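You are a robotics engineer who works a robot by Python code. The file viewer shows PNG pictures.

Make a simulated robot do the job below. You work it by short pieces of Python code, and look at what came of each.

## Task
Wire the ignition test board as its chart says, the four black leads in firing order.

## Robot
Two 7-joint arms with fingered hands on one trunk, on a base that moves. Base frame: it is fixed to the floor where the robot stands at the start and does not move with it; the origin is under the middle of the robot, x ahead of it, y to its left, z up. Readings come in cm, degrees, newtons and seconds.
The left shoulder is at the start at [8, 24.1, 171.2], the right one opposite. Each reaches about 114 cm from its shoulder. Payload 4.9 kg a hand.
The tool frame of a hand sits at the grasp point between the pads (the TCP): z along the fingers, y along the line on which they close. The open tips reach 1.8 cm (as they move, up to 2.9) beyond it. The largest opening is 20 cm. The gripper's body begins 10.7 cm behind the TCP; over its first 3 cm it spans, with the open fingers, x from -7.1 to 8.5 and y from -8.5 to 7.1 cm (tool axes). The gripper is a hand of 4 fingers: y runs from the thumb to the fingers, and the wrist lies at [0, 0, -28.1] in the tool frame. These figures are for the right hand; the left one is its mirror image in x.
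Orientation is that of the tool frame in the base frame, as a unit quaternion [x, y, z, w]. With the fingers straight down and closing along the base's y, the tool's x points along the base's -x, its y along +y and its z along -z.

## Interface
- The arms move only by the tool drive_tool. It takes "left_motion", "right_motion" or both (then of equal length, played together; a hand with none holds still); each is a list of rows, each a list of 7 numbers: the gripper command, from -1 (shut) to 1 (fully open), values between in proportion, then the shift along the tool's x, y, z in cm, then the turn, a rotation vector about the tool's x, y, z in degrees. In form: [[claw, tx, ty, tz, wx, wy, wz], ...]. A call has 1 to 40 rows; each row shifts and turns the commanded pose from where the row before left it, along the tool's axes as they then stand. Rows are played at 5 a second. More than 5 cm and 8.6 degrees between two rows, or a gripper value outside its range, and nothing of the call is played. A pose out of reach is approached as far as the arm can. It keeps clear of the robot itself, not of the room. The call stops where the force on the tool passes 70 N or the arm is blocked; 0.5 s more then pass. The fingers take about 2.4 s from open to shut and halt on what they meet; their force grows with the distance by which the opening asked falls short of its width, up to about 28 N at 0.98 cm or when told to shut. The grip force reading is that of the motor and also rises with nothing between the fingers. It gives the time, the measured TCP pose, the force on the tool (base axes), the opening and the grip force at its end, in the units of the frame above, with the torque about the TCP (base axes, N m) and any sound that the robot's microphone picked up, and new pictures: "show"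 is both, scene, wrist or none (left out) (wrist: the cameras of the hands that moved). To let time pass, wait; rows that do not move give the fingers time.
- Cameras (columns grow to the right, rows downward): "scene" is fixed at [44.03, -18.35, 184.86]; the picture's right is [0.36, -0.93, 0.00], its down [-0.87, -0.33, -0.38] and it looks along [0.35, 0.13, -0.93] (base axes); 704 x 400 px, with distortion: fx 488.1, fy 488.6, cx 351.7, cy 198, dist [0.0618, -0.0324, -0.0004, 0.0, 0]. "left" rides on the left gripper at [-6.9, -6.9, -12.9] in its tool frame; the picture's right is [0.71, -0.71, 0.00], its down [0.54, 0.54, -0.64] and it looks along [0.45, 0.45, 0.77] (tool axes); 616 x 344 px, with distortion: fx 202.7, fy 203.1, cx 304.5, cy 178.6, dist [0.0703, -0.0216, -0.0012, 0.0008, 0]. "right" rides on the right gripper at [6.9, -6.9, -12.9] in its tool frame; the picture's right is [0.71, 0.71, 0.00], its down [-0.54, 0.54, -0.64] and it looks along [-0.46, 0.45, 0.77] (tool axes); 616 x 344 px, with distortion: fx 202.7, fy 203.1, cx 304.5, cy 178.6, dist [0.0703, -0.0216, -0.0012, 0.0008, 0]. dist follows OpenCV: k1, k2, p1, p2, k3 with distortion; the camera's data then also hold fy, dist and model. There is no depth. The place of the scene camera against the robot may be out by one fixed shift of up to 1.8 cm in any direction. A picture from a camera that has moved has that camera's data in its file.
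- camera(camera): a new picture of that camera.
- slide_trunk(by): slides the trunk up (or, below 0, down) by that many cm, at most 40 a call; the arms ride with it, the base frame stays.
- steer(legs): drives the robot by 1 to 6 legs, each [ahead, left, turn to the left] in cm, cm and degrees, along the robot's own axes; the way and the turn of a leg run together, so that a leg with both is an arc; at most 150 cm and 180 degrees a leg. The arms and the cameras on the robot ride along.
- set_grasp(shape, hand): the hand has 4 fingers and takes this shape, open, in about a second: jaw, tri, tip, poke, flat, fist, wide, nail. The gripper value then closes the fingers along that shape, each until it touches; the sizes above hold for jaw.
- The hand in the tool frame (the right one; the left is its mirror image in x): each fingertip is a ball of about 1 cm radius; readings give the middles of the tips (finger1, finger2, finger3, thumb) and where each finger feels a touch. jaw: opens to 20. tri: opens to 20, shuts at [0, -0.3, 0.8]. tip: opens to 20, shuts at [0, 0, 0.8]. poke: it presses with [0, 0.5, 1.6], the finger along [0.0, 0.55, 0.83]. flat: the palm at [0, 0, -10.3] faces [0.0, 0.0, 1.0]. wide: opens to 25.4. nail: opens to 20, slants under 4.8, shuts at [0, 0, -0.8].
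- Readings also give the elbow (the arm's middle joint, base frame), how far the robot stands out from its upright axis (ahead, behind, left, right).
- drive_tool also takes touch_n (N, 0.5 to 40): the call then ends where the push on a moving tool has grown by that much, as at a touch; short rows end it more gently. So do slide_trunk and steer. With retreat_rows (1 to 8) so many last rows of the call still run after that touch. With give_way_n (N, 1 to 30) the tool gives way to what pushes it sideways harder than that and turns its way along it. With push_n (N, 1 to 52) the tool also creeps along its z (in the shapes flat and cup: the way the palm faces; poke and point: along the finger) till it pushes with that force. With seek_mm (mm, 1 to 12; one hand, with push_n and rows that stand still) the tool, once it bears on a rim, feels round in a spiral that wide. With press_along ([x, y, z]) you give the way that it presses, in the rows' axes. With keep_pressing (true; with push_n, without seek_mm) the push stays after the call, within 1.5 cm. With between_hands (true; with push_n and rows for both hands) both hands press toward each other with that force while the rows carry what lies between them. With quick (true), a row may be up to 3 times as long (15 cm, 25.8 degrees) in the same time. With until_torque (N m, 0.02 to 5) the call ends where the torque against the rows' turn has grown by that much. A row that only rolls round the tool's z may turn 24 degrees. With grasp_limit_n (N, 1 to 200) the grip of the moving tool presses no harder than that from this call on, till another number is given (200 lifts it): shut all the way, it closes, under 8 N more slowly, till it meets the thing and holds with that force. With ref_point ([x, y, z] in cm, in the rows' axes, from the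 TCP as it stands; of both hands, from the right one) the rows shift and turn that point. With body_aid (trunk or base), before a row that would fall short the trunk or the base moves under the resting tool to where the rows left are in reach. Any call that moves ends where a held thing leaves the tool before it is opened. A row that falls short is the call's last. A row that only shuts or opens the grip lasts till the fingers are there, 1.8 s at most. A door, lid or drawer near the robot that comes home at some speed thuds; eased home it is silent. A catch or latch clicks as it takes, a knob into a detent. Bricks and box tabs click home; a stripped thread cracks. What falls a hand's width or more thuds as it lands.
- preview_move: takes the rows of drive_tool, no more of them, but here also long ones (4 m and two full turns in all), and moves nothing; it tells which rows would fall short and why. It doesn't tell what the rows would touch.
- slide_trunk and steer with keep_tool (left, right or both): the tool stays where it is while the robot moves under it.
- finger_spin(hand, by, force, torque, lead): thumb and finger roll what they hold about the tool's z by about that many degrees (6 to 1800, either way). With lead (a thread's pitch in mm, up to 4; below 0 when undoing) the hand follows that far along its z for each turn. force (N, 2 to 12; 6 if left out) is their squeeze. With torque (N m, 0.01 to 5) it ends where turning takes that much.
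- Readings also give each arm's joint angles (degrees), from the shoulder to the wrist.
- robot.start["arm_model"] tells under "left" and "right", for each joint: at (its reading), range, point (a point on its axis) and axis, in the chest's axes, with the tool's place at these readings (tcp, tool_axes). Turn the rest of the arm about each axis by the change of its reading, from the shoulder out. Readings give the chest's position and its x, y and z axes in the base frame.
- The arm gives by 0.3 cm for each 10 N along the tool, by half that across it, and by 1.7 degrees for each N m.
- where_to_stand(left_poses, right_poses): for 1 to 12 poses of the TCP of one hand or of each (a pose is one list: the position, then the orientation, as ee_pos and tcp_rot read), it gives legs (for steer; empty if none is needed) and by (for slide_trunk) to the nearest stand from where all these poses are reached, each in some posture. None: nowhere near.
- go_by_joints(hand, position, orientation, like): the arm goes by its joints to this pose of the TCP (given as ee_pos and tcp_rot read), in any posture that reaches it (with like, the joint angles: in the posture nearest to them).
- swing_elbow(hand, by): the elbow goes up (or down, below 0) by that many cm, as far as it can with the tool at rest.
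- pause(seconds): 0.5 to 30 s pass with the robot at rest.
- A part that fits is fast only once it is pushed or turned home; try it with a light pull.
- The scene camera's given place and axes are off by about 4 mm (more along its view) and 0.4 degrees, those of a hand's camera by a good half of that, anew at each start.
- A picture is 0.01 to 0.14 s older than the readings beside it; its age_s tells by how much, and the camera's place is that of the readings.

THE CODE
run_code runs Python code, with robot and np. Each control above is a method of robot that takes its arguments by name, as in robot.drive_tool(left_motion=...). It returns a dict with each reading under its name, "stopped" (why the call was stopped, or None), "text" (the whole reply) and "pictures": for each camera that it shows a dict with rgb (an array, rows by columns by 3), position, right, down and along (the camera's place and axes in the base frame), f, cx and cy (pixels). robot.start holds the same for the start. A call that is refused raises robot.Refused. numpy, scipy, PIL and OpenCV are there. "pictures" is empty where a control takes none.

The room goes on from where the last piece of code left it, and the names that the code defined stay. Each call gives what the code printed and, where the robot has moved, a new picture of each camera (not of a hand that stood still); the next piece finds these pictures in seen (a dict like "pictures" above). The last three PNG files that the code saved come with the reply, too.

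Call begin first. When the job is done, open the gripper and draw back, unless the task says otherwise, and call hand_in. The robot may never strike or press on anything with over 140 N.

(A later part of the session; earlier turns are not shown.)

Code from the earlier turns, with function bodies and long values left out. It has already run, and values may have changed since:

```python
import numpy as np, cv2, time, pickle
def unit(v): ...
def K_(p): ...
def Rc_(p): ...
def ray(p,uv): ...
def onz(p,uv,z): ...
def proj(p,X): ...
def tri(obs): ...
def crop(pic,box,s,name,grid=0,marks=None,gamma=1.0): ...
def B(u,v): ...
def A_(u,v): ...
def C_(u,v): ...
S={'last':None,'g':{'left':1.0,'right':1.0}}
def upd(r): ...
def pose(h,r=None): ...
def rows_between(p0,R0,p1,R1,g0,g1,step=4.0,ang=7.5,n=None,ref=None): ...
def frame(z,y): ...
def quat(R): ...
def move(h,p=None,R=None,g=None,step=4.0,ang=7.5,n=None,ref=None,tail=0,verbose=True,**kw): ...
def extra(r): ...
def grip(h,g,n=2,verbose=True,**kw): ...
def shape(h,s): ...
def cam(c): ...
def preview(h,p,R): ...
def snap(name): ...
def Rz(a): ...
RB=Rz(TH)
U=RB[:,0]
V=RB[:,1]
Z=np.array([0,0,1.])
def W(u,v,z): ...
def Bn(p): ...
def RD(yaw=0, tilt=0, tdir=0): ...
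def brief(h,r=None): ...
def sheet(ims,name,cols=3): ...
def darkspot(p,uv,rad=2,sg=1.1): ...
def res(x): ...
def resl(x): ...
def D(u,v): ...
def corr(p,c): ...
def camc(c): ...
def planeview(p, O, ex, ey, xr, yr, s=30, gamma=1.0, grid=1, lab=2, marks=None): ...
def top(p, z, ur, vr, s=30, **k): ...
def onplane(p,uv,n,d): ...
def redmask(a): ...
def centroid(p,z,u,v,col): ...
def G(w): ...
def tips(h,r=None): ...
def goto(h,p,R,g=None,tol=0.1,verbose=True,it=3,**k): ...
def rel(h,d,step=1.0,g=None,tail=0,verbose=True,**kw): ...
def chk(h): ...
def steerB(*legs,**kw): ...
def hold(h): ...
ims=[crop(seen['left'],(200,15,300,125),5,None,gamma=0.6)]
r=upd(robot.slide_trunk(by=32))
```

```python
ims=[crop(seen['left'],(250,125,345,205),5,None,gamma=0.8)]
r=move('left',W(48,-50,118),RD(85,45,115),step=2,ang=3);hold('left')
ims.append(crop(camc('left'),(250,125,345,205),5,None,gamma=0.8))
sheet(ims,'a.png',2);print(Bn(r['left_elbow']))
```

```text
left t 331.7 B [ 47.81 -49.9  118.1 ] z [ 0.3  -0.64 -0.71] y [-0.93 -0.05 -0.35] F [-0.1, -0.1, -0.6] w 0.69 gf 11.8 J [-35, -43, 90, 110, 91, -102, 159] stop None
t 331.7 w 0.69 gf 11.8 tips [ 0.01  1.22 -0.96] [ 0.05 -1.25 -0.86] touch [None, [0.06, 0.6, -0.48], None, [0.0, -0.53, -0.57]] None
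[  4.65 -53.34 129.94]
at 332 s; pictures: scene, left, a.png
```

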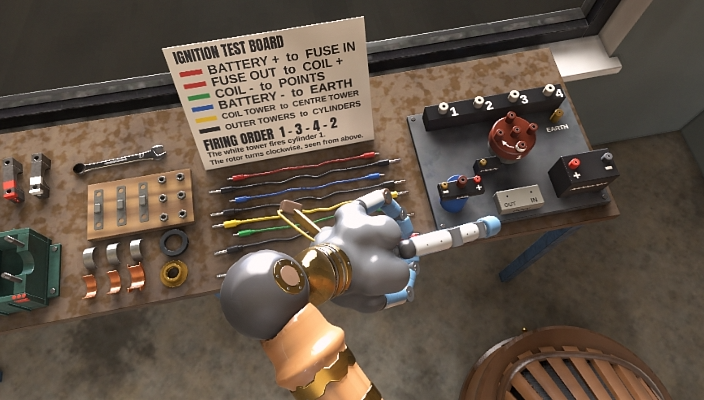

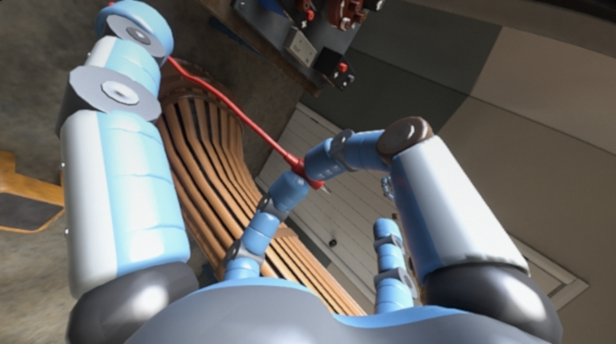

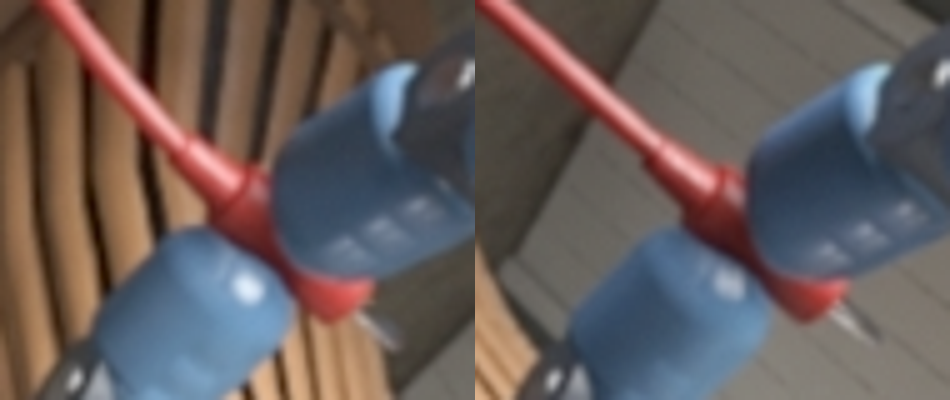

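```python
r=move('left',W(72,-46,118),RD(70,45,120),step=2,ang=3);hold('left')
assert not r['stopped']
r=steerB((2,27,0),keep_tool='left');hold('left');brief('left');print(Bn(r['left_elbow']))
move('right',W(58,-75,102),RD(30,25,-90),g=1.0)
move('right',W(66,-62,96),RD(45,33,-90),tail=2)
hold('left')
```

```text
left t 335.9 B [ 72.21 -46.03 118.01] z [ 0.35 -0.62 -0.71] y [-0.83  0.15 -0.54] F [-0.3, 0.3, -0.3] w 0.68 gf 11.6 J [-72, -50, 103, 86, 93, -86, 145] stop None
t 335.9 w 0.68 gf 11.6 tips [-0.01  1.37 -0.84] [ 0.05 -1.25 -0.86] touch [None, [-0.07, 0.56, -0.58], None, [-0.02, -0.44, -0.6]] None
base [ 11.48 -73.29   0.  ] -12.400000000000002 None
t 342.1 w 0.68 gf 12.2 tips [-0.01  1.37 -0.84] [ 0.05 -1.25 -0.86] touch [None, [-0.12, 0.6, -0.49], None, [-0.04, -0.44, -0.45]] None
left t 342.1 B [ 72.17 -45.92 118.05] z [ 0.35 -0.62 -0.7 ] y [-0.83  0.15 -0.54] F [-0.5, -1.2, -0.4] w 0.68 gf 12.2 J [-64, -36, 85, 119, 73, -80, 171] stop None
[ 22.31 -25.22 126.45]
right t 344.8 B [ 57.9  -74.96 102.01] z [ 0.    0.42 -0.91] y [-0.5   0.78  0.37] F [-0.4, 0.2, 0.7] w 19.91 gf 0.1 J [32, 64, -118, 108, 62, -49, -48] stop None
right t 346.6 B [ 66.05 -62.06  95.83] z [-0.01  0.54 -0.84] y [-0.71  0.59  0.39] F [-0.3, 0.6, 1.0] w 19.91 gf 0.1 J [13, 57, -110, 81, 76, -38, -78] stop None
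t 346.6 w 0.68 gf 11.6 tips [-0.01  1.37 -0.84] [ 0.02 -1.12 -0.88] touch [None, [-0.13, 0.64, -0.49], None, [0.1, -0.55, -0.5]] None
at 347 s; pictures: scene, right, left
```

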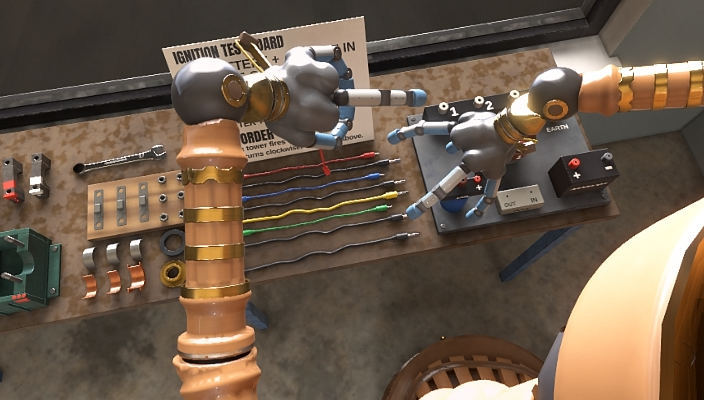

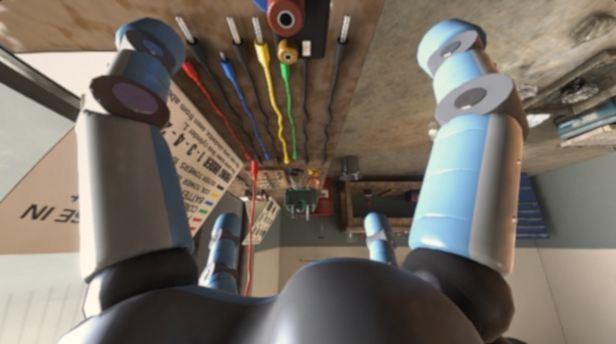

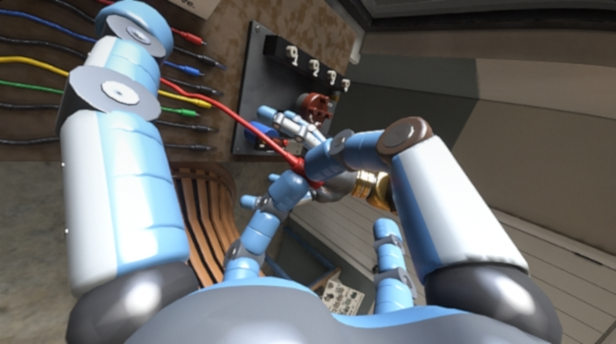

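```python
rc=camc('right');sc=camc('scene')
rc2=camc('right')
sheet([crop(rc,(234,148,274,198),14,None,grid=5),crop(sc,(306,140,346,190),14,None,grid=5)],'a.png',2)
print(tri([(rc,(254,168)),(sc,(326,170))]))
```

```text
(array([85.75,  4.02, 88.59]), array([0.04, 0.04]))
at 347 s; pictures: a.png
```

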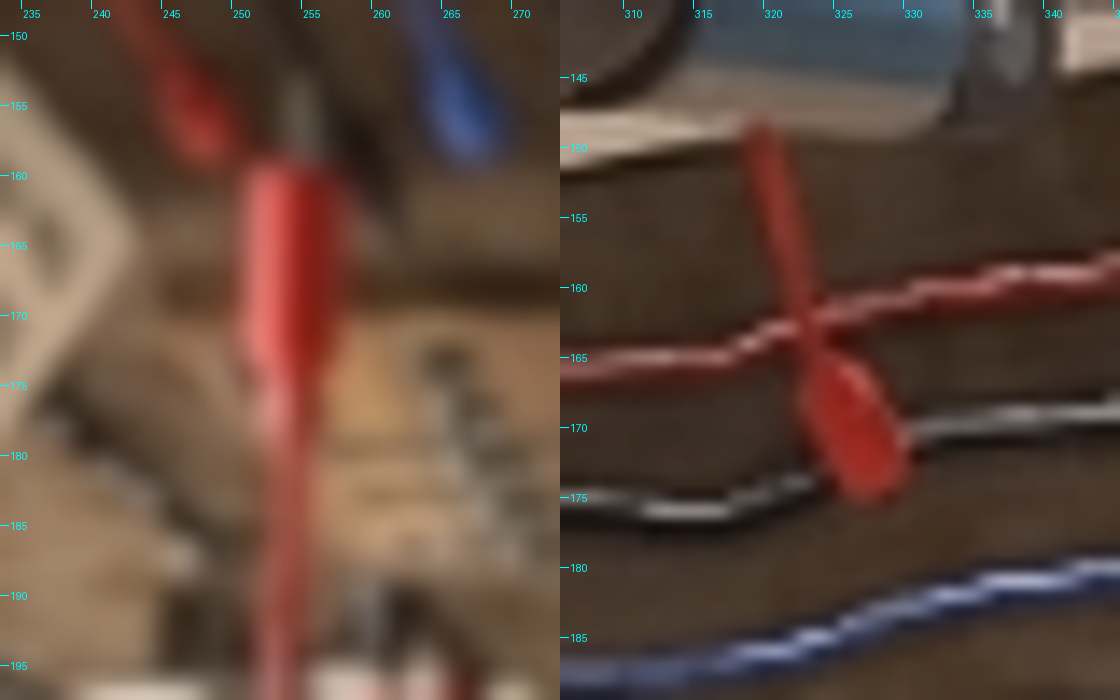

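```python
def chuckR(h,e,lean,th=33):
    # e: plug axis pin->cable; lean: horizontal way the wrist leans to; camera on the lower side
    e=unit(e);l=np.array(lean,float);l=unit(l-e*(l@e));t=np.radians(th)
    z=-(e*np.cos(t)+l*np.sin(t));pp=e*np.sin(t)-l*np.cos(t)   # pp: upper diagonal
    ptool=np.array([-1,1,0])/np.sqrt(2) if h=='right' else np.array([1,1,0])/np.sqrt(2)
    A=np.array([ptool,np.cross([0,0,1],ptool),[0,0,1]]).T;Bm=np.array([pp,np.cross(z,pp),z]).T
    return Bm@A.T
Xp=tri([(rc,(254.4,166.8)),(sc,(326.1,170.1))])[0];print(Bn(Xp))
e=unit(W(0.0,0.12,1))
Rk=chuckR('right',e,-V,33)
Pk=Xp+0.4*e-0.8*Rk[:,2]
move('right',Pk+W(0,-10,3),Rk,g=G(8))
goto('right',Pk+W(0,-5,0),Rk)
hold('left')
rc=camc('right');sc=camc('scene')
sheet([crop(rc,(250,110,360,300),4,None,grid=10,marks=proj(rc,[Xp,Xp-1.35*e,Xp+1.35*e,Xp+12*e])),crop(sc,(296,110,396,210),7,None,grid=10,marks=proj(sc,[Xp,Xp-1.35*e,Xp+1.35*e,Xp+6*e]))],'a.png',2)
```

```text
[ 75.14 -41.52  88.38]
right t 348.2 B [ 75.18 -51.57  92.59] z [-0.    0.44 -0.9 ] y [-0.71  0.63  0.31] F [0.1, 0.7, -0.3] w 13.36 gf 0.1 J [-16, 56, -94, 43, 90, -44, -93] stop None
right t 352.1 B [ 74.86 -46.9   89.43] z [-0.    0.44 -0.9 ] y [-0.71  0.64  0.32] F [-0.1, -1.0, -0.4] w 8.04 gf 0.0 J [-38, 56, -86, 12, 107, -43, -113] stop None
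   OFF [-0.29 -0.07 -0.07]
t 352.1 w 0.68 gf 12.1 tips [ 0.08  1.18 -0.95] [ 0.   -1.25 -0.87] touch [None, [-0.11, 0.6, -0.46], None, [-0.06, -0.53, -0.55]] None
at 352 s; pictures: scene, right, a.png
```

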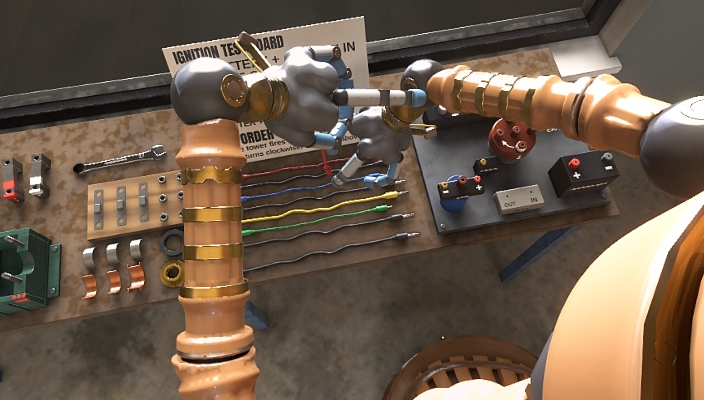

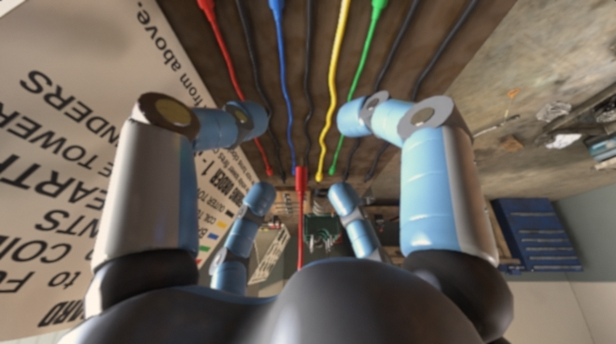

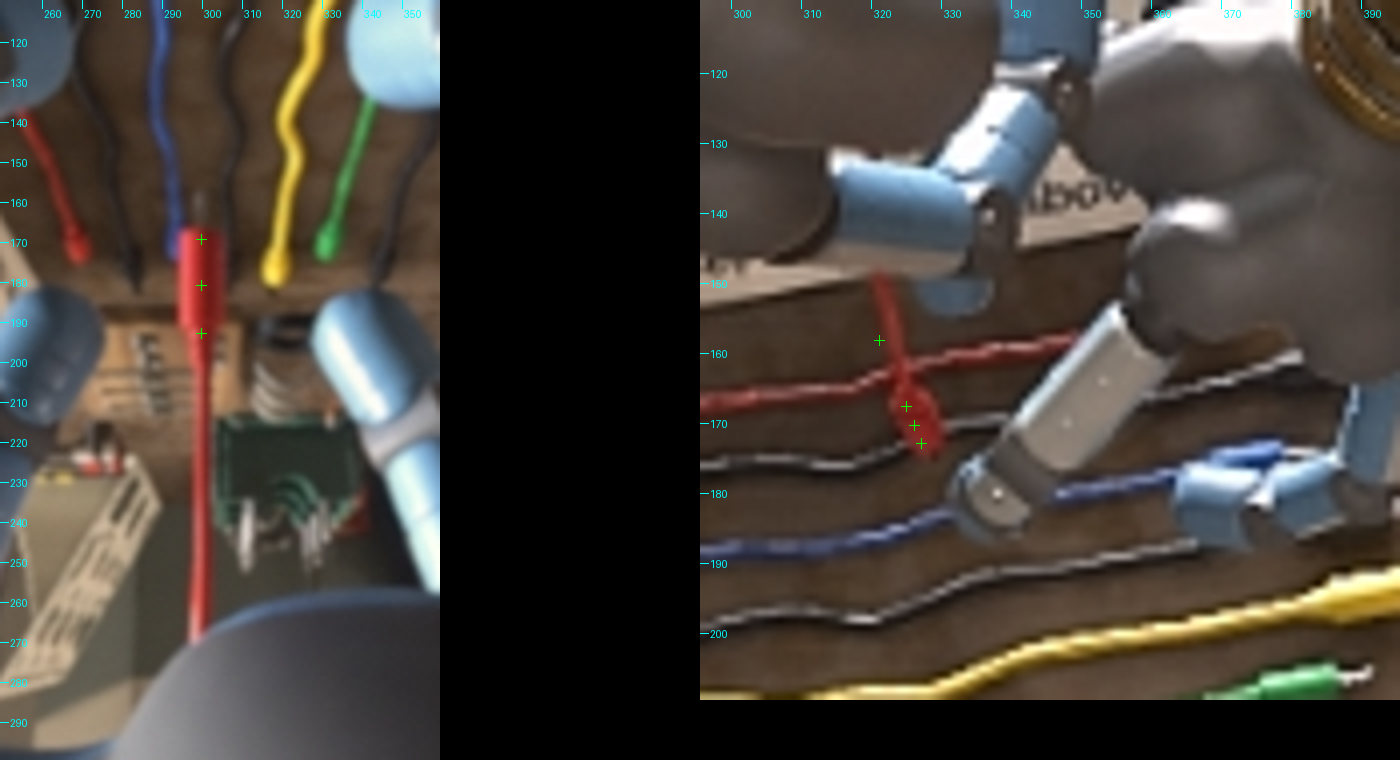

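```python
r=upd(robot.slide_trunk(by=-11,keep_tool='both'));brief('left');brief('right');extra(r);hold('left')
goto('right',Pk+W(0,-3.5,0),Rk)
r=upd(robot.pause(seconds=1.5))
rc=camc('right');sc=camc('scene')
sheet([crop(rc,(270,140,340,230),8,None,grid=10,marks=proj(rc,[Xp,Xp-1.35*e,Xp+1.35*e,Xp+12*e])),crop(sc,(296,130,376,210),9,None,grid=10,marks=proj(sc,[Xp,Xp-1.35*e,Xp+1.35*e,Xp+6*e]))],'a.png',2)
```

```text
left t 354.6 B [ 72.31 -45.82 118.09] z [ 0.35 -0.62 -0.7 ] y [-0.83  0.15 -0.54] F [-0.1, 0.5, 0.2] w 0.68 gf 12.4 J [-64, -36, 85, 120, 73, -81, 172] stop None
right t 354.6 B [ 74.88 -46.91  89.42] z [-0.    0.44 -0.9 ] y [-0.71  0.63  0.32] F [-0.1, 0.6, -0.1] w 8.04 gf 0.1 J [-38, 56, -85, 12, 107, -43, -113] stop None
   >> right hand out of reach, approached as far as the arm can: row 1
t 354.6 w 0.68 gf 12.4 tips [-0.08  1.27 -0.93] [ 0.   -1.25 -0.87] touch [None, [0.03, 0.63, -0.52], None, [0.01, -0.51, -0.49]] None
right t 357.5 B [ 74.62 -46.39  89.47] z [ 0.    0.44 -0.9 ] y [-0.7   0.64  0.31] F [-1.2, -0.3, -0.3] w 8.04 gf 0.1 J [-38, 56, -86, 13, 106, -43, -112] stop None
   >> right hand out of reach, approached as far as the arm can: row 1 (row 1: the arm is stretched; short by 0.7 cm and 0.0 degrees)
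   OFF [-0.52 -1.06 -0.03]
at 359 s; pictures: scene, right, a.png
```

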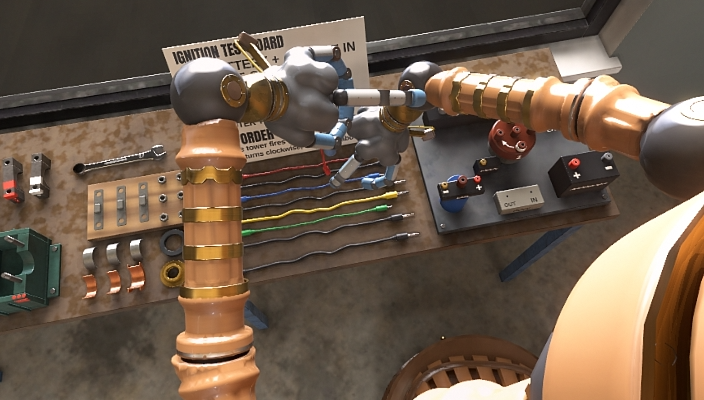

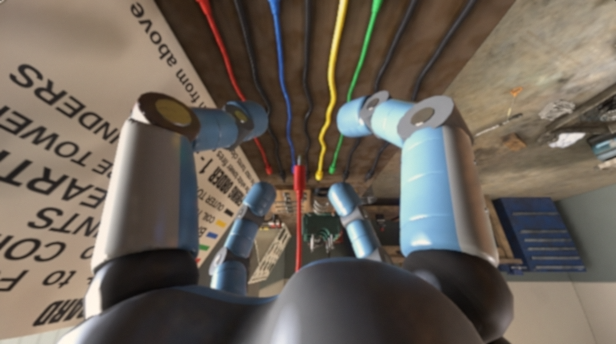

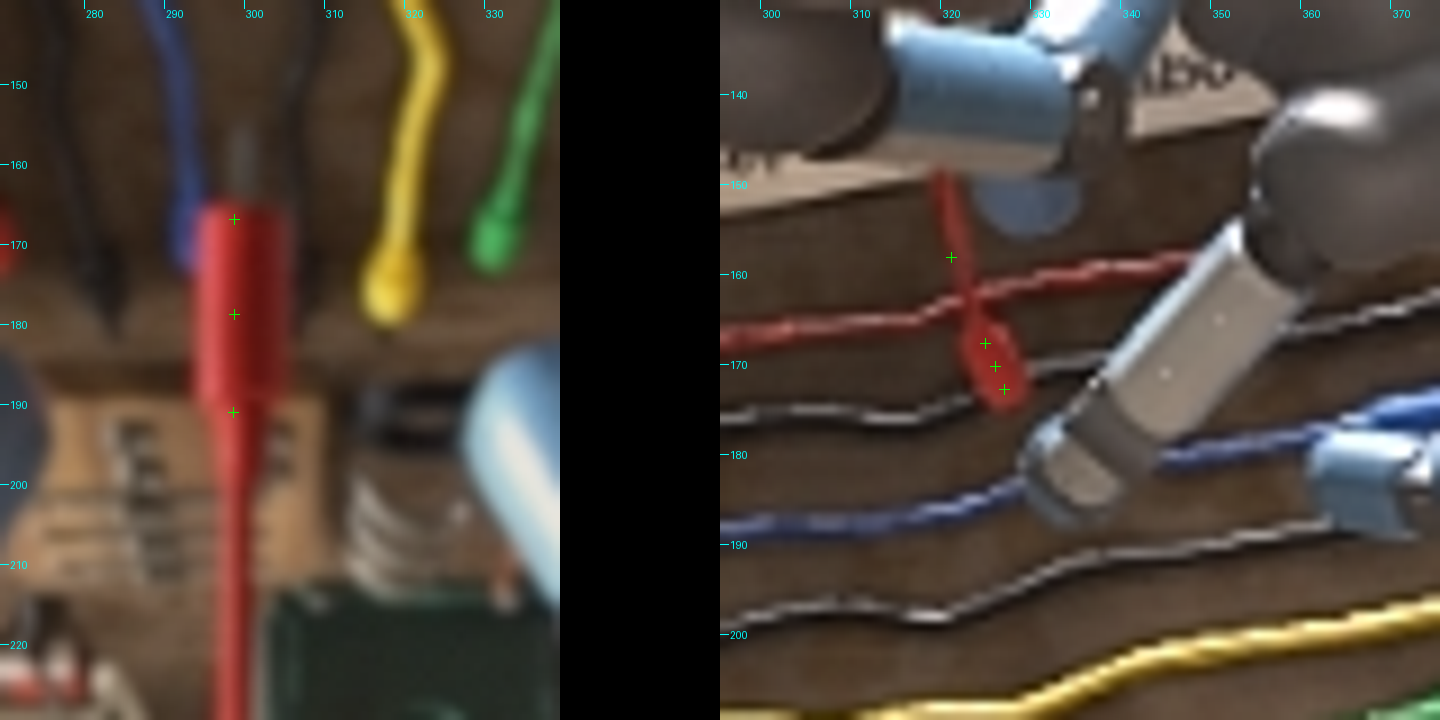

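```python
move('right',W(68,-58,95),Rk)
pl,Rl=pose('left')
r=move('left',pl+W(-5,-6,0),Rz(-12)@Rl,step=0.8,ang=1.2);hold('left')
r=upd(robot.pause(seconds=2));print(r['chest position'])
rc=camc('right');sc=camc('scene')
g0=Xp+W(-4,-6,0);a=proj(rc,g0);b=proj(sc,g0)
sheet([crop(rc,(a[0]-25,a[1]-35,a[0]+25,a[1]+35),10,None,grid=5),crop(sc,(b[0]-25,b[1]-35,b[0]+25,b[1]+35),10,None,grid=5)],'a.png',2)
```

```text
right t 362.5 B [ 67.76 -58.38  95.27] z [-0.    0.44 -0.9 ] y [-0.71  0.64  0.31] F [0.1, -0.7, -0.9] w 8.04 gf 0.2 J [1, 61, -110, 74, 77, -40, -70] stop None
   off by [ 0.   -0.45  0.27] 0.1
left t 365.0 B [ 67.15 -51.89 118.01] z [ 0.21 -0.68 -0.7 ] y [-0.78  0.32 -0.54] F [-0.8, -0.2, -1.0] w 0.64 gf 11.9 J [-62, -36, 79, 124, 75, -84, 167] stop None
t 365.0 w 0.64 gf 11.9 tips [ 0.    1.15 -0.91] [-0.04 -1.23 -0.91] touch [None, [-0.13, 0.62, -0.3], None, [-0.04, -0.56, -0.53]] None
[48.51, -56.16, 162.39]
at 367 s; pictures: scene, right, left, a.png
```

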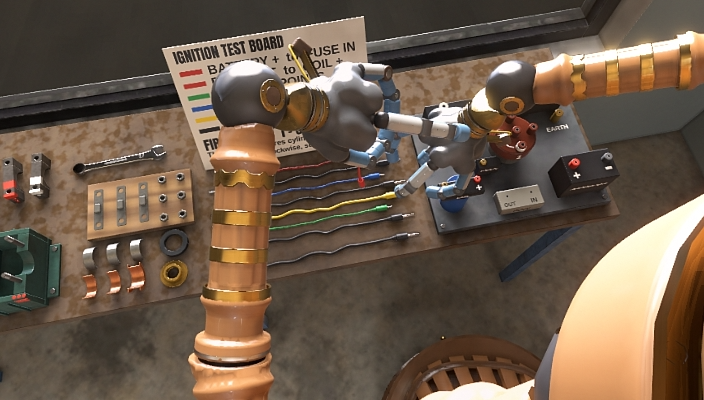

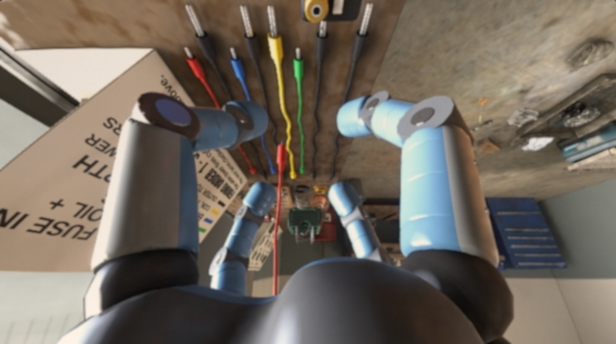

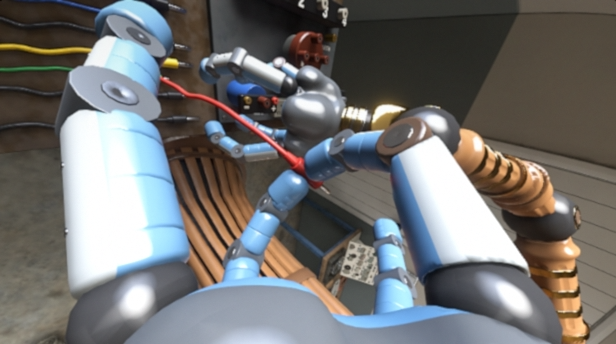

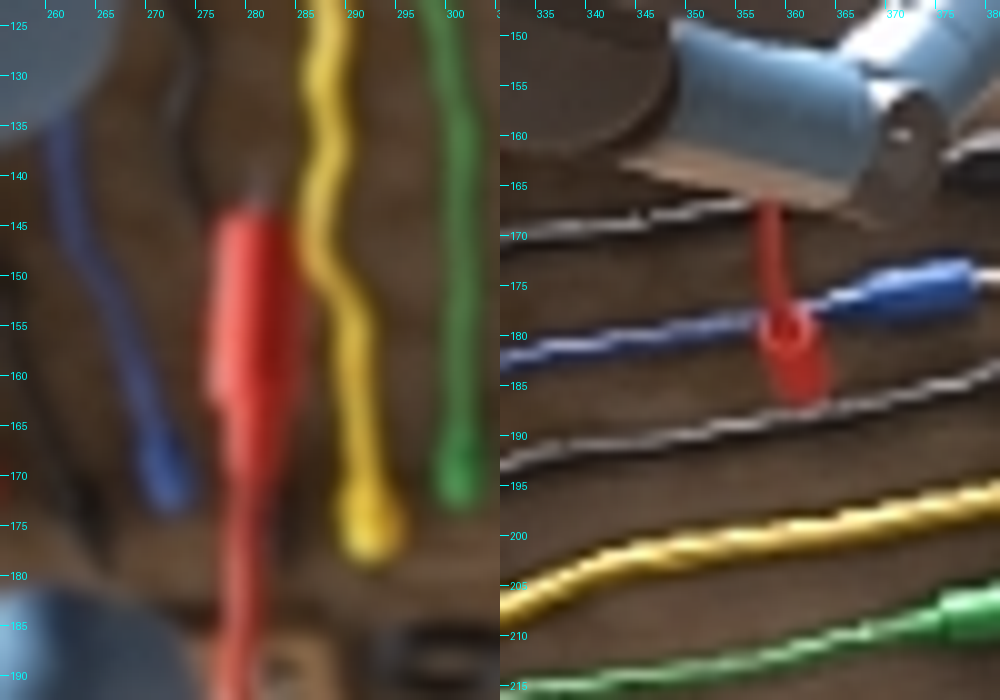

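```python
Xp,er=tri([(rc,(280.6,153.7)),(sc,(360.8,182))]);print(Bn(Xp),er)
e=unit(W(0.02,0.12,1))
Rk=chuckR('right',e,-V,33)
Pk=Xp+0.3*e-0.8*Rk[:,2]
move('right',Pk+W(0,-5,0),Rk,g=G(6))
goto('right',Pk,Rk,step=1.0)
r=upd(robot.pause(seconds=1));hold('left')
rc=camc('right');sc=camc('scene');b=proj(sc,Xp)
sheet([crop(rc,(255,120,355,220),7,None,grid=10,marks=proj(rc,[Xp,Xp-1.35*e,Xp+1.35*e,Pk+0.8*Rk[:,2]])),crop(sc,(b[0]-35,b[1]-35,b[0]+35,b[1]+35),10,None,grid=10,marks=proj(sc,[Xp,Xp-1.35*e,Xp+1.35*e]))],'a.png',2)
```

```text
[ 71.07 -48.4   88.19] [0.01 0.01]
right t 369.1 B [ 71.2  -53.53  89.26] z [-0.01  0.44 -0.9 ] y [-0.7   0.63  0.32] F [0.2, -0.7, -0.2] w 5.99 gf 0.0 J [-12, 55, -101, 50, 89, -39, -89] stop None
right t 370.9 B [ 71.18 -48.75  89.23] z [-0.02  0.44 -0.9 ] y [-0.7   0.64  0.33] F [0.5, 0.2, 0.0] w 6.0 gf 0.1 J [-21, 54, -95, 40, 92, -40, -92] stop None
t 371.9 w 0.59 gf 11.9 tips [ 0.09  1.23 -0.75] [-0.01 -1.09 -0.92] touch [None, [-0.13, 0.6, -0.42], None, [0.0, -0.43, -0.49]] None
at 372 s; pictures: scene, right, a.png
```

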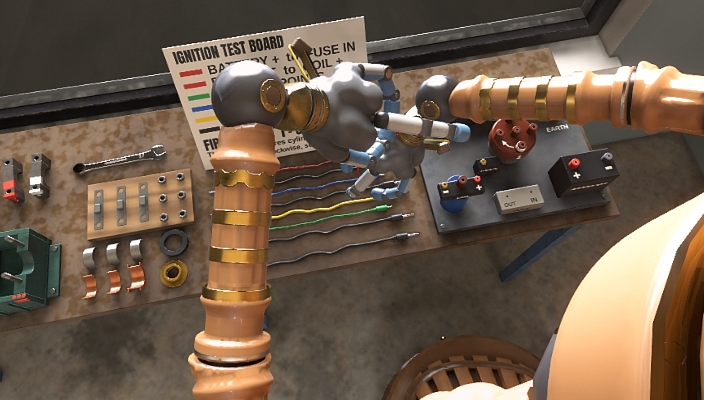

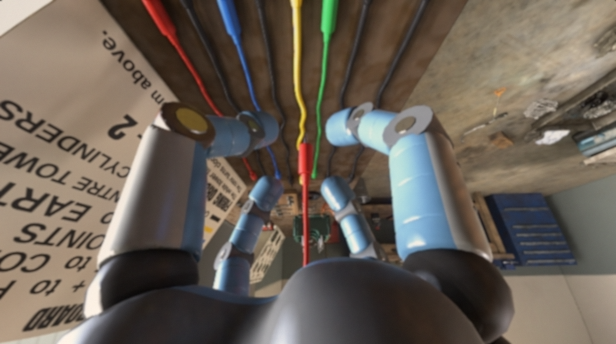

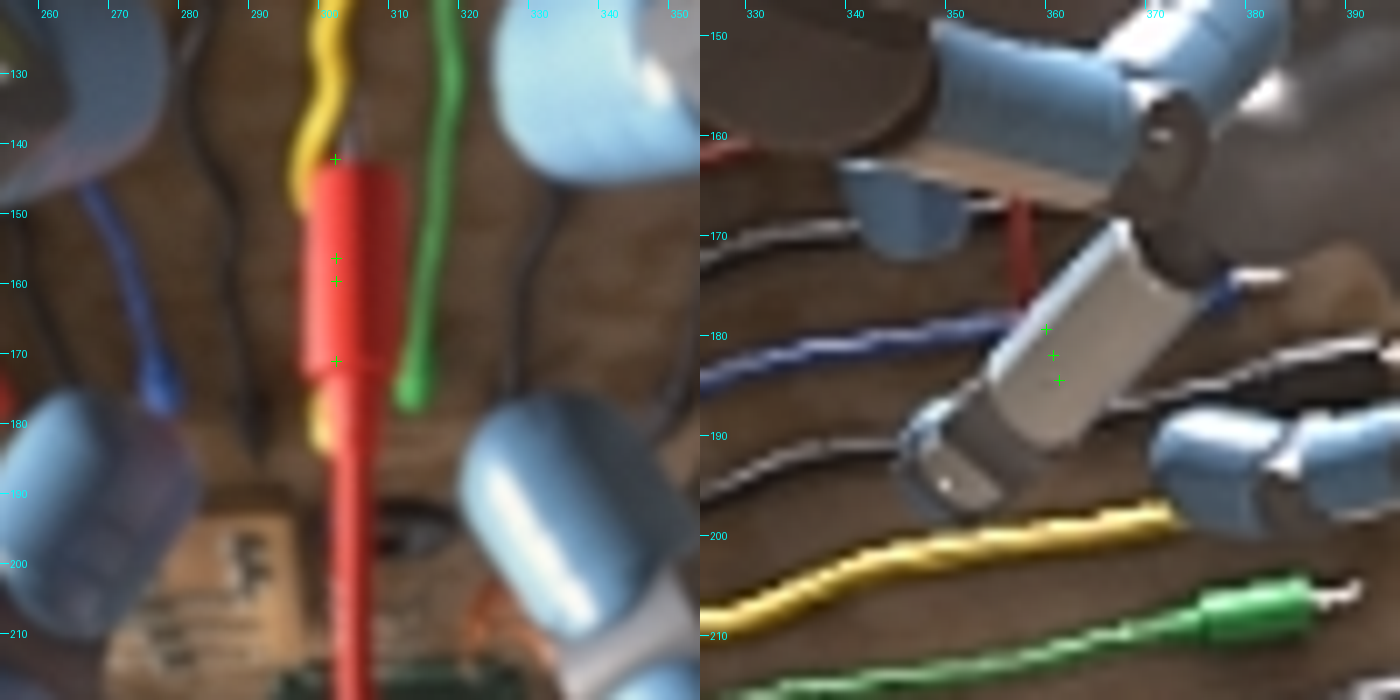

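```python
r=rel('right',W(-0.15,0,0.2),1.0,g=G(2.5),tail=1)
r=grip('right',-1,n=5,grasp_limit_n=15);hold('left')
rc=camc('right')
sheet([crop(rc,(255,110,355,210),7,None,grid=10,marks=proj(rc,tips('right')))],'a.png',1)
```

```text
right t 373.6 B [ 70.89 -48.74  89.54] z [-0.02  0.44 -0.9 ] y [-0.7   0.64  0.33] F [-0.4, -0.4, -0.7] w 2.57 gf 0.1 J [-20, 54, -96, 41, 91, -40, -91] stop None
    [[2.2, -0.02, 0.91], [0.02, 2.26, 0.8], [-2.23, -0.02, 0.78], [-0.03, -2.2, 0.79]] None
right w 0.5 gf 10.7 [[0.91, 0.07, 0.73], [-0.05, 1.82, 0.72], [-1.63, -0.03, 0.76], [0.09, -0.67, 0.84]] [('left_touch', [None, [-0.13, 0.56, -0.37], None, [-0.03, -0.49, -0.37]]), ('right_touch', [[0.34, 0.13, 0.93], [-0.19, 1.14, 0.71], [-0.88, 0.25, 0.71], [0.03, -0.1, 0.84]])] [0.4, -1.2, 0.4] None
t 375.4 w 0.59 gf 11.7 tips [ 0.09  1.23 -0.75] [-0.01 -1.09 -0.92] touch [None, [-0.13, 0.56, -0.37], None, [-0.03, -0.49, -0.37]] None
at 375 s; pictures: scene, right, a.png
```

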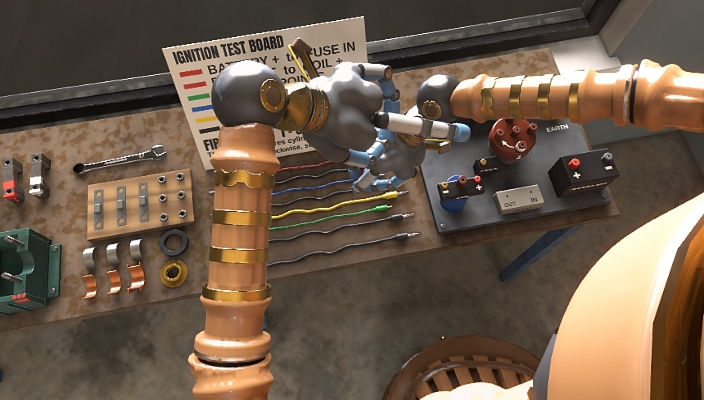

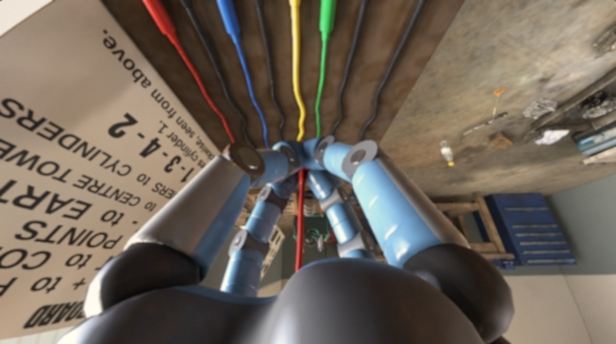

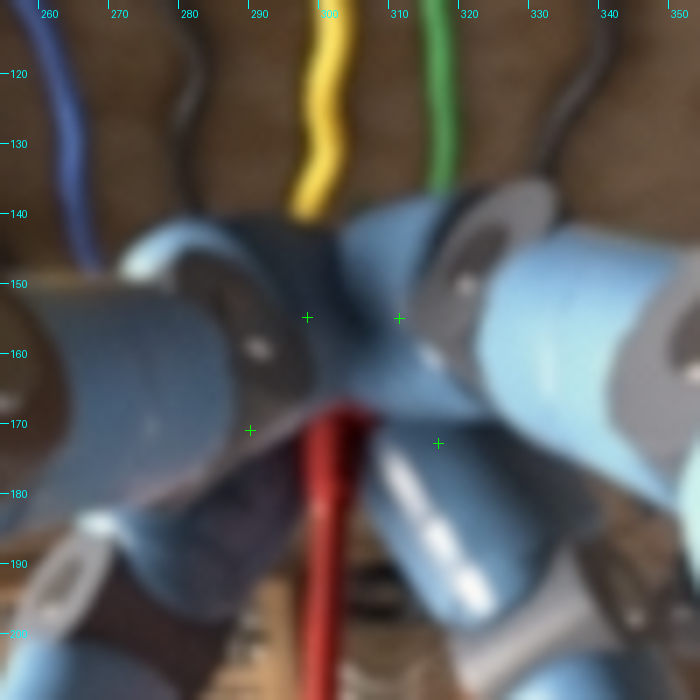

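```python
def move2(pl,Rl,pr,Rr,step=2.0,ang=4.0,tail=1,verbose=True,**kw):
    a,A=pose('left');b,Bm=pose('right')
    pl=a if pl is None else np.array(pl,float);Rl=A if Rl is None else Rl;pr=b if pr is None else np.array(pr,float);Rr=Bm if Rr is None else Rr
    gl,gr=S['g']['left'],S['g']['right']
    n=max(len(rows_between(a,A,pl,Rl,gl,gl,step,ang)),len(rows_between(b,Bm,pr,Rr,gr,gr,step,ang)))
    L=rows_between(a,A,pl,Rl,gl,gl,step,ang,n)+[[gl,0,0,0,0,0,0]]*tail;R_=rows_between(b,Bm,pr,Rr,gr,gr,step,ang,n)+[[gr,0,0,0,0,0,0]]*tail
    for i in range(0,len(L),40):
        r=upd(robot.drive_tool(left_motion=L[i:i+40],right_motion=R_[i:i+40],**kw))
        if r['stopped']:break
    if verbose: brief('left');brief('right')
    extra(r);return r
pl,Rl=pose('left')
r=move2(W(68,-36,110),RD(40,30,120),W(70,-51,93),None);hold('left');hold('right')
r=move2(W(68,-33,101),RD(10,15,120),W(69,-56,108),RD(45,10,-90));hold('left');hold('right')
```

```text
left t 378.5 B [ 68.19 -35.84 110.09] z [ 0.25 -0.43 -0.87] y [-0.58  0.65 -0.49] F [0.8, -0.6, -0.9] w 0.59 gf 12.4 J [-61, -45, 78, 115, 67, -80, 139] stop None
right t 378.5 B [ 69.93 -51.1   92.93] z [-0.02  0.44 -0.9 ] y [-0.7   0.64  0.33] F [-0.9, 0.3, 0.7] w 0.41 gf 10.1 J [-11, 58, -103, 57, 86, -40, -80] stop None
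t 378.5 w 0.59 gf 12.4 tips [ 0.09  1.23 -0.75] [-0.01 -1.09 -0.92] touch [None, [-0.03, 0.58, -0.4], None, [-0.16, -0.53, -0.36]] None
t 378.5 w 0.41 gf 10.1 tips [-0.05  1.82  0.72] [ 0.09 -0.67  0.84] touch [None, [-0.23, 1.23, 0.67], [-1.01, 0.28, 0.76], [0.0, -0.04, 0.86]] None
left t 381.1 B [ 67.99 -33.06 101.13] z [ 0.13 -0.22 -0.97] y [-0.16  0.96 -0.24] F [0.3, 0.1, 0.3] w 0.59 gf 12.5 J [-69, -51, 71, 107, 57, -76, 116] stop None
right t 381.1 B [ 69.04 -56.09 108.15] z [ 0.01  0.18 -0.98] y [-0.7   0.7   0.12] F [-0.9, 0.4, 0.2] w 0.37 gf 10.7 J [-7, 76, -108, 80, 81, -59, -56] stop None
t 381.1 w 0.59 gf 12.5 tips [ 0.09  1.23 -0.75] [-0.01 -1.09 -0.92] touch [None, [-0.06, 0.63, -0.42], None, [-0.04, -0.53, -0.38]] None
t 381.1 w 0.37 gf 10.7 tips [0.04 1.95 0.88] [ 0.07 -0.56  0.87] touch [None, [-0.37, 1.18, 0.71], [-1.02, 0.41, 0.7], [-0.03, -0.12, 0.95]] None
at 381 s; pictures: scene, right, left
```

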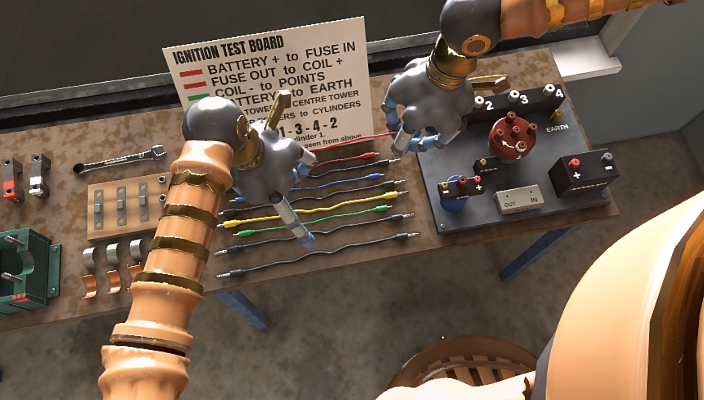

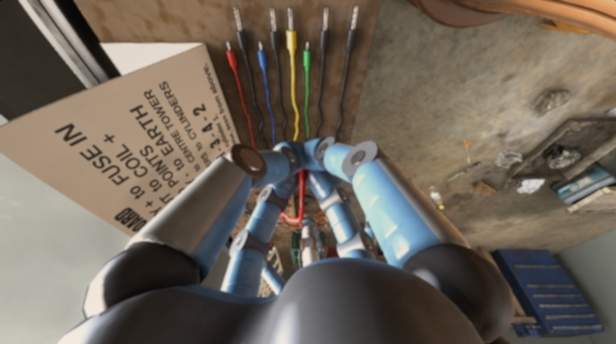

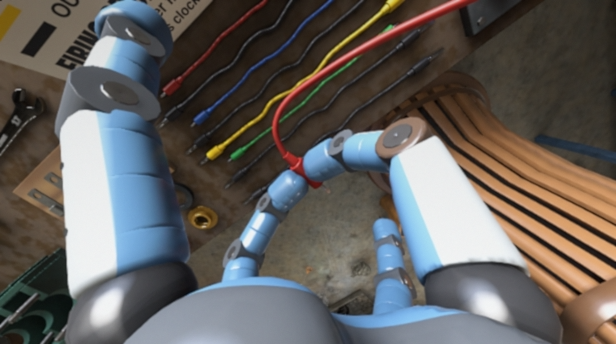

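```python
r=move('left',W(66,-38,92),RD(20,25,100),step=1.5,ang=3);hold('left');chk('right')
grip('left',G(4),grasp_limit_n=200)
r=move('left',W(66,-28,96),RD(10,25,100),step=2)
shape('left','jaw')
r=upd(robot.go_by_joints(hand='left',position=W(66,-26,100).tolist(),orientation=quat(chuckR('left',Z,V,50)),like=[0,0,30,110,0,-90,120]));brief('left');print(Bn(r['left_elbow']));chk('right')
```

```text
left t 383.2 B [ 65.91 -38.08  91.95] z [ 0.08 -0.41 -0.91] y [-0.33  0.85 -0.42] F [0.3, -1.3, 0.6] w 0.66 gf 11.9 J [-68, -42, 68, 94, 64, -71, 114] stop None
t 383.2 w 0.66 gf 11.9 tips [-0.03  1.23 -0.9 ] [-0.07 -1.24 -0.89] touch [None, [0.02, 0.58, -0.34], None, [-0.12, -0.53, -0.38]] None
    right [[0.88, 0.22, 0.66], [0.04, 1.95, 0.88], [-1.76, 0.15, 0.78], [0.07, -0.56, 0.87]] [None, [-0.28, 1.19, 0.66], [-0.94, 0.4, 0.84], [-0.09, -0.1, 0.98]]
left w 3.94 gf 0.0 [[-14.56, -0.02, -1.37], [-0.07, 3.03, -0.83], [14.62, -0.02, -1.32], [0.04, -2.95, -0.75]] [('right_touch', [None, [-0.25, 1.2, 0.76], [-0.99, 0.41, 0.8], [-0.02, -0.09, 0.76]])] [-0.3, 0.6, 0.1] None
left t 386.6 B [ 66.01 -28.08  95.93] z [ 0.07 -0.42 -0.91] y [-0.16  0.89 -0.42] F [0.9, 0.7, 0.4] w 3.94 gf 0.1 J [-69, -49, 74, 90, 73, -74, 96] stop None
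left t 396.0 B [ 65.94 -26.15 100.02] z [-0.   -0.77 -0.64] y [-0.71 -0.45  0.54] F [-0.1, 0.2, -0.2] w 19.97 gf 0.0 J [26, 65, 117, 66, -75, -106, 133] stop None
[ 61.99 -38.61 141.72]
    right [[0.88, 0.22, 0.66], [-0.02, 1.89, 0.68], [-1.76, 0.15, 0.78], [0.02, -0.59, 0.68]] [None, [-0.26, 1.23, 0.78], [-1.03, 0.45, 0.71], [0.01, -0.06, 0.75]]
at 396 s; pictures: scene, left
```

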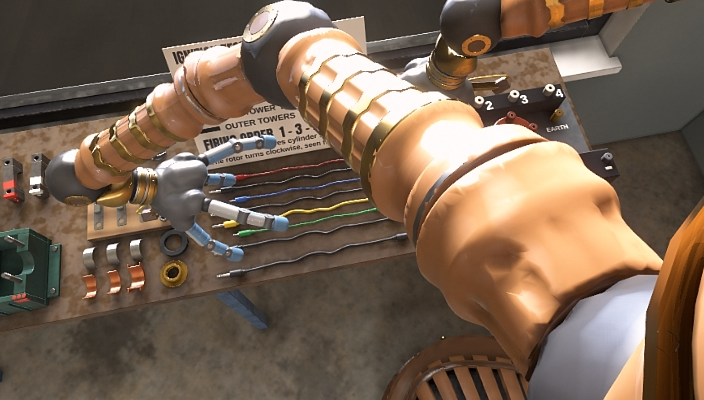

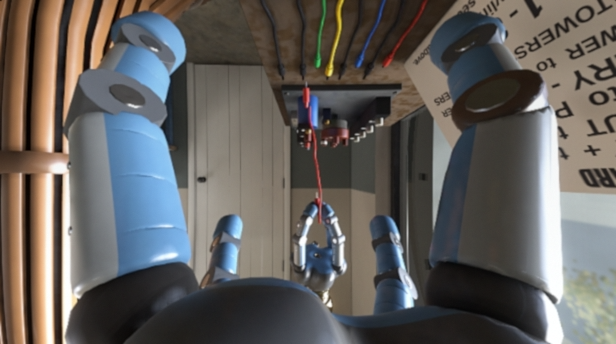

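```python
crop(seen['left'],(280,70,360,270),5,'a.png',grid=10)
move('left',W(58,-20,106),None)
r=upd(robot.go_by_joints(hand='left',position=W(58,-20,106).tolist(),orientation=quat(chuckR('left',Z,V-0.3*U,40)),like=[-20,-10,50,110,50,-90,-150]));brief('left');print(Bn(r['left_elbow']));chk('right')
```

```text
left t 400.4 B [ 58.08 -19.73 105.95] z [ 0.   -0.77 -0.64] y [-0.71 -0.45  0.54] F [-0.3, 0.1, -1.0] w 19.97 gf 0.1 J [34, 73, 120, 75, -91, -105, 122] stop None
left t 410.8 B [ 58.03 -20.07 105.93] z [ 0.18 -0.62 -0.76] y [-0.52 -0.72  0.46] F [0.1, -0.5, -1.0] w 19.97 gf 0.1 J [-54, -52, 81, 91, 91, -85, -138] stop None
[ 14.48 -18.1  134.47]
    right [[0.88, 0.22, 0.66], [-0.02, 1.89, 0.68], [-1.59, 0.04, 0.84], [0.02, -0.59, 0.68]] [None, [-0.2, 1.18, 0.65], [-1.06, 0.44, 0.74], [0.0, -0.12, 0.79]]
at 411 s; pictures: scene, left, a.png
```

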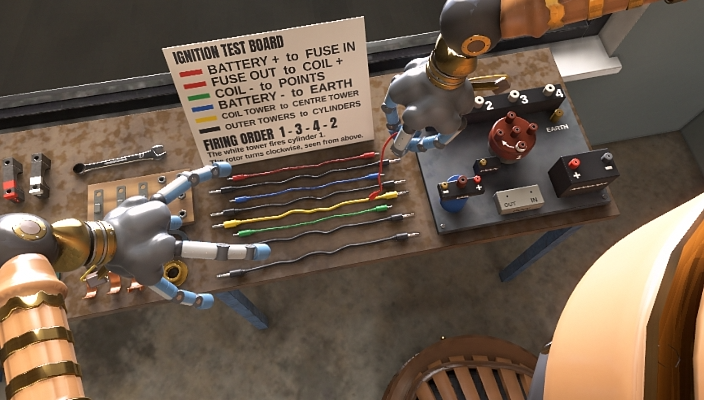

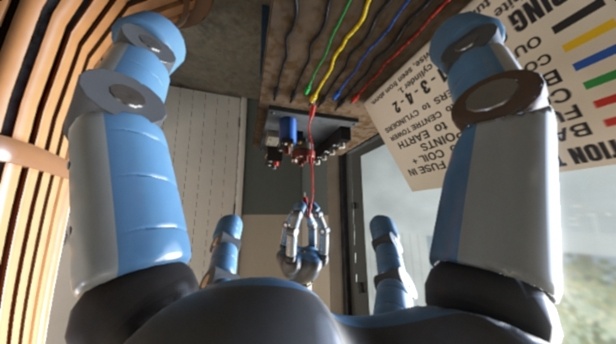

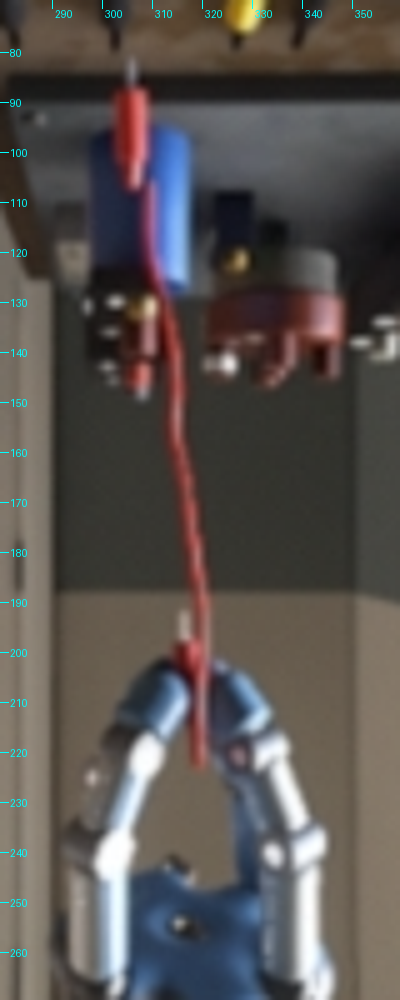

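```python
def campose(h,target,az,dist,el=0,off=0):
    # camera at azimuth az (bench deg) and elevation el from the target, on the hand's lower side; off: target that many degrees toward the picture's top
    d=RB@np.array([np.cos(np.radians(az)),np.sin(np.radians(az)),0]);
    C=np.array(target)+dist*(d*np.cos(np.radians(el))+Z*np.sin(np.radians(el)))
    tilt=90-el+off-40
    R=chuckR(h,Z,d,tilt)
    ct=np.array([6.9 if h=='right' else -6.9,-6.9,-12.9])
    return C-R@ct,R
pr,Rr=pose('right');T=pr+1.5*Rr[:,2]
V1=[]
for az,dist in [(110,33),(175,30)]:
    p,R=campose('left',T,az,dist,0,5)
    move('left',p,R,tail=2);V1.append((camc('left'),pose('right')))
ims=[]
for c,(pr,Rr) in V1:
    a=proj(c,T);ims.append(crop(c,(a[0]-30,a[1]-35,a[0]+30,a[1]+45),10,None,grid=10,marks=proj(c,tips('right')),gamma=0.8))
sheet(ims,'a.png',2)
```

```text
left t 412.9 B [ 63.1  -40.02 107.33] z [ 0.28 -0.77 -0.58] y [-0.53 -0.63  0.58] F [0.5, 0.5, 0.0] w 19.97 gf 0.1 J [-47, -39, 71, 104, 91, -78, -127] stop None
left t 416.4 B [ 55.71 -53.7  107.14] z [ 0.81 -0.12 -0.57] y [ 0.3  -0.76  0.58] F [0.3, 0.8, 0.1] w 19.97 gf 0.1 J [9, -51, 2, 136, 14, -30, -60] stop None
   off by [-0.09  1.03 -0.11] 3.5
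   >> left hand out of reach, approached as far as the arm can: row 9 (row 9: the arm would meet the robot's body; short by 0.9 cm and 4.0 degrees)
at 417 s; pictures: scene, left, a.png
```

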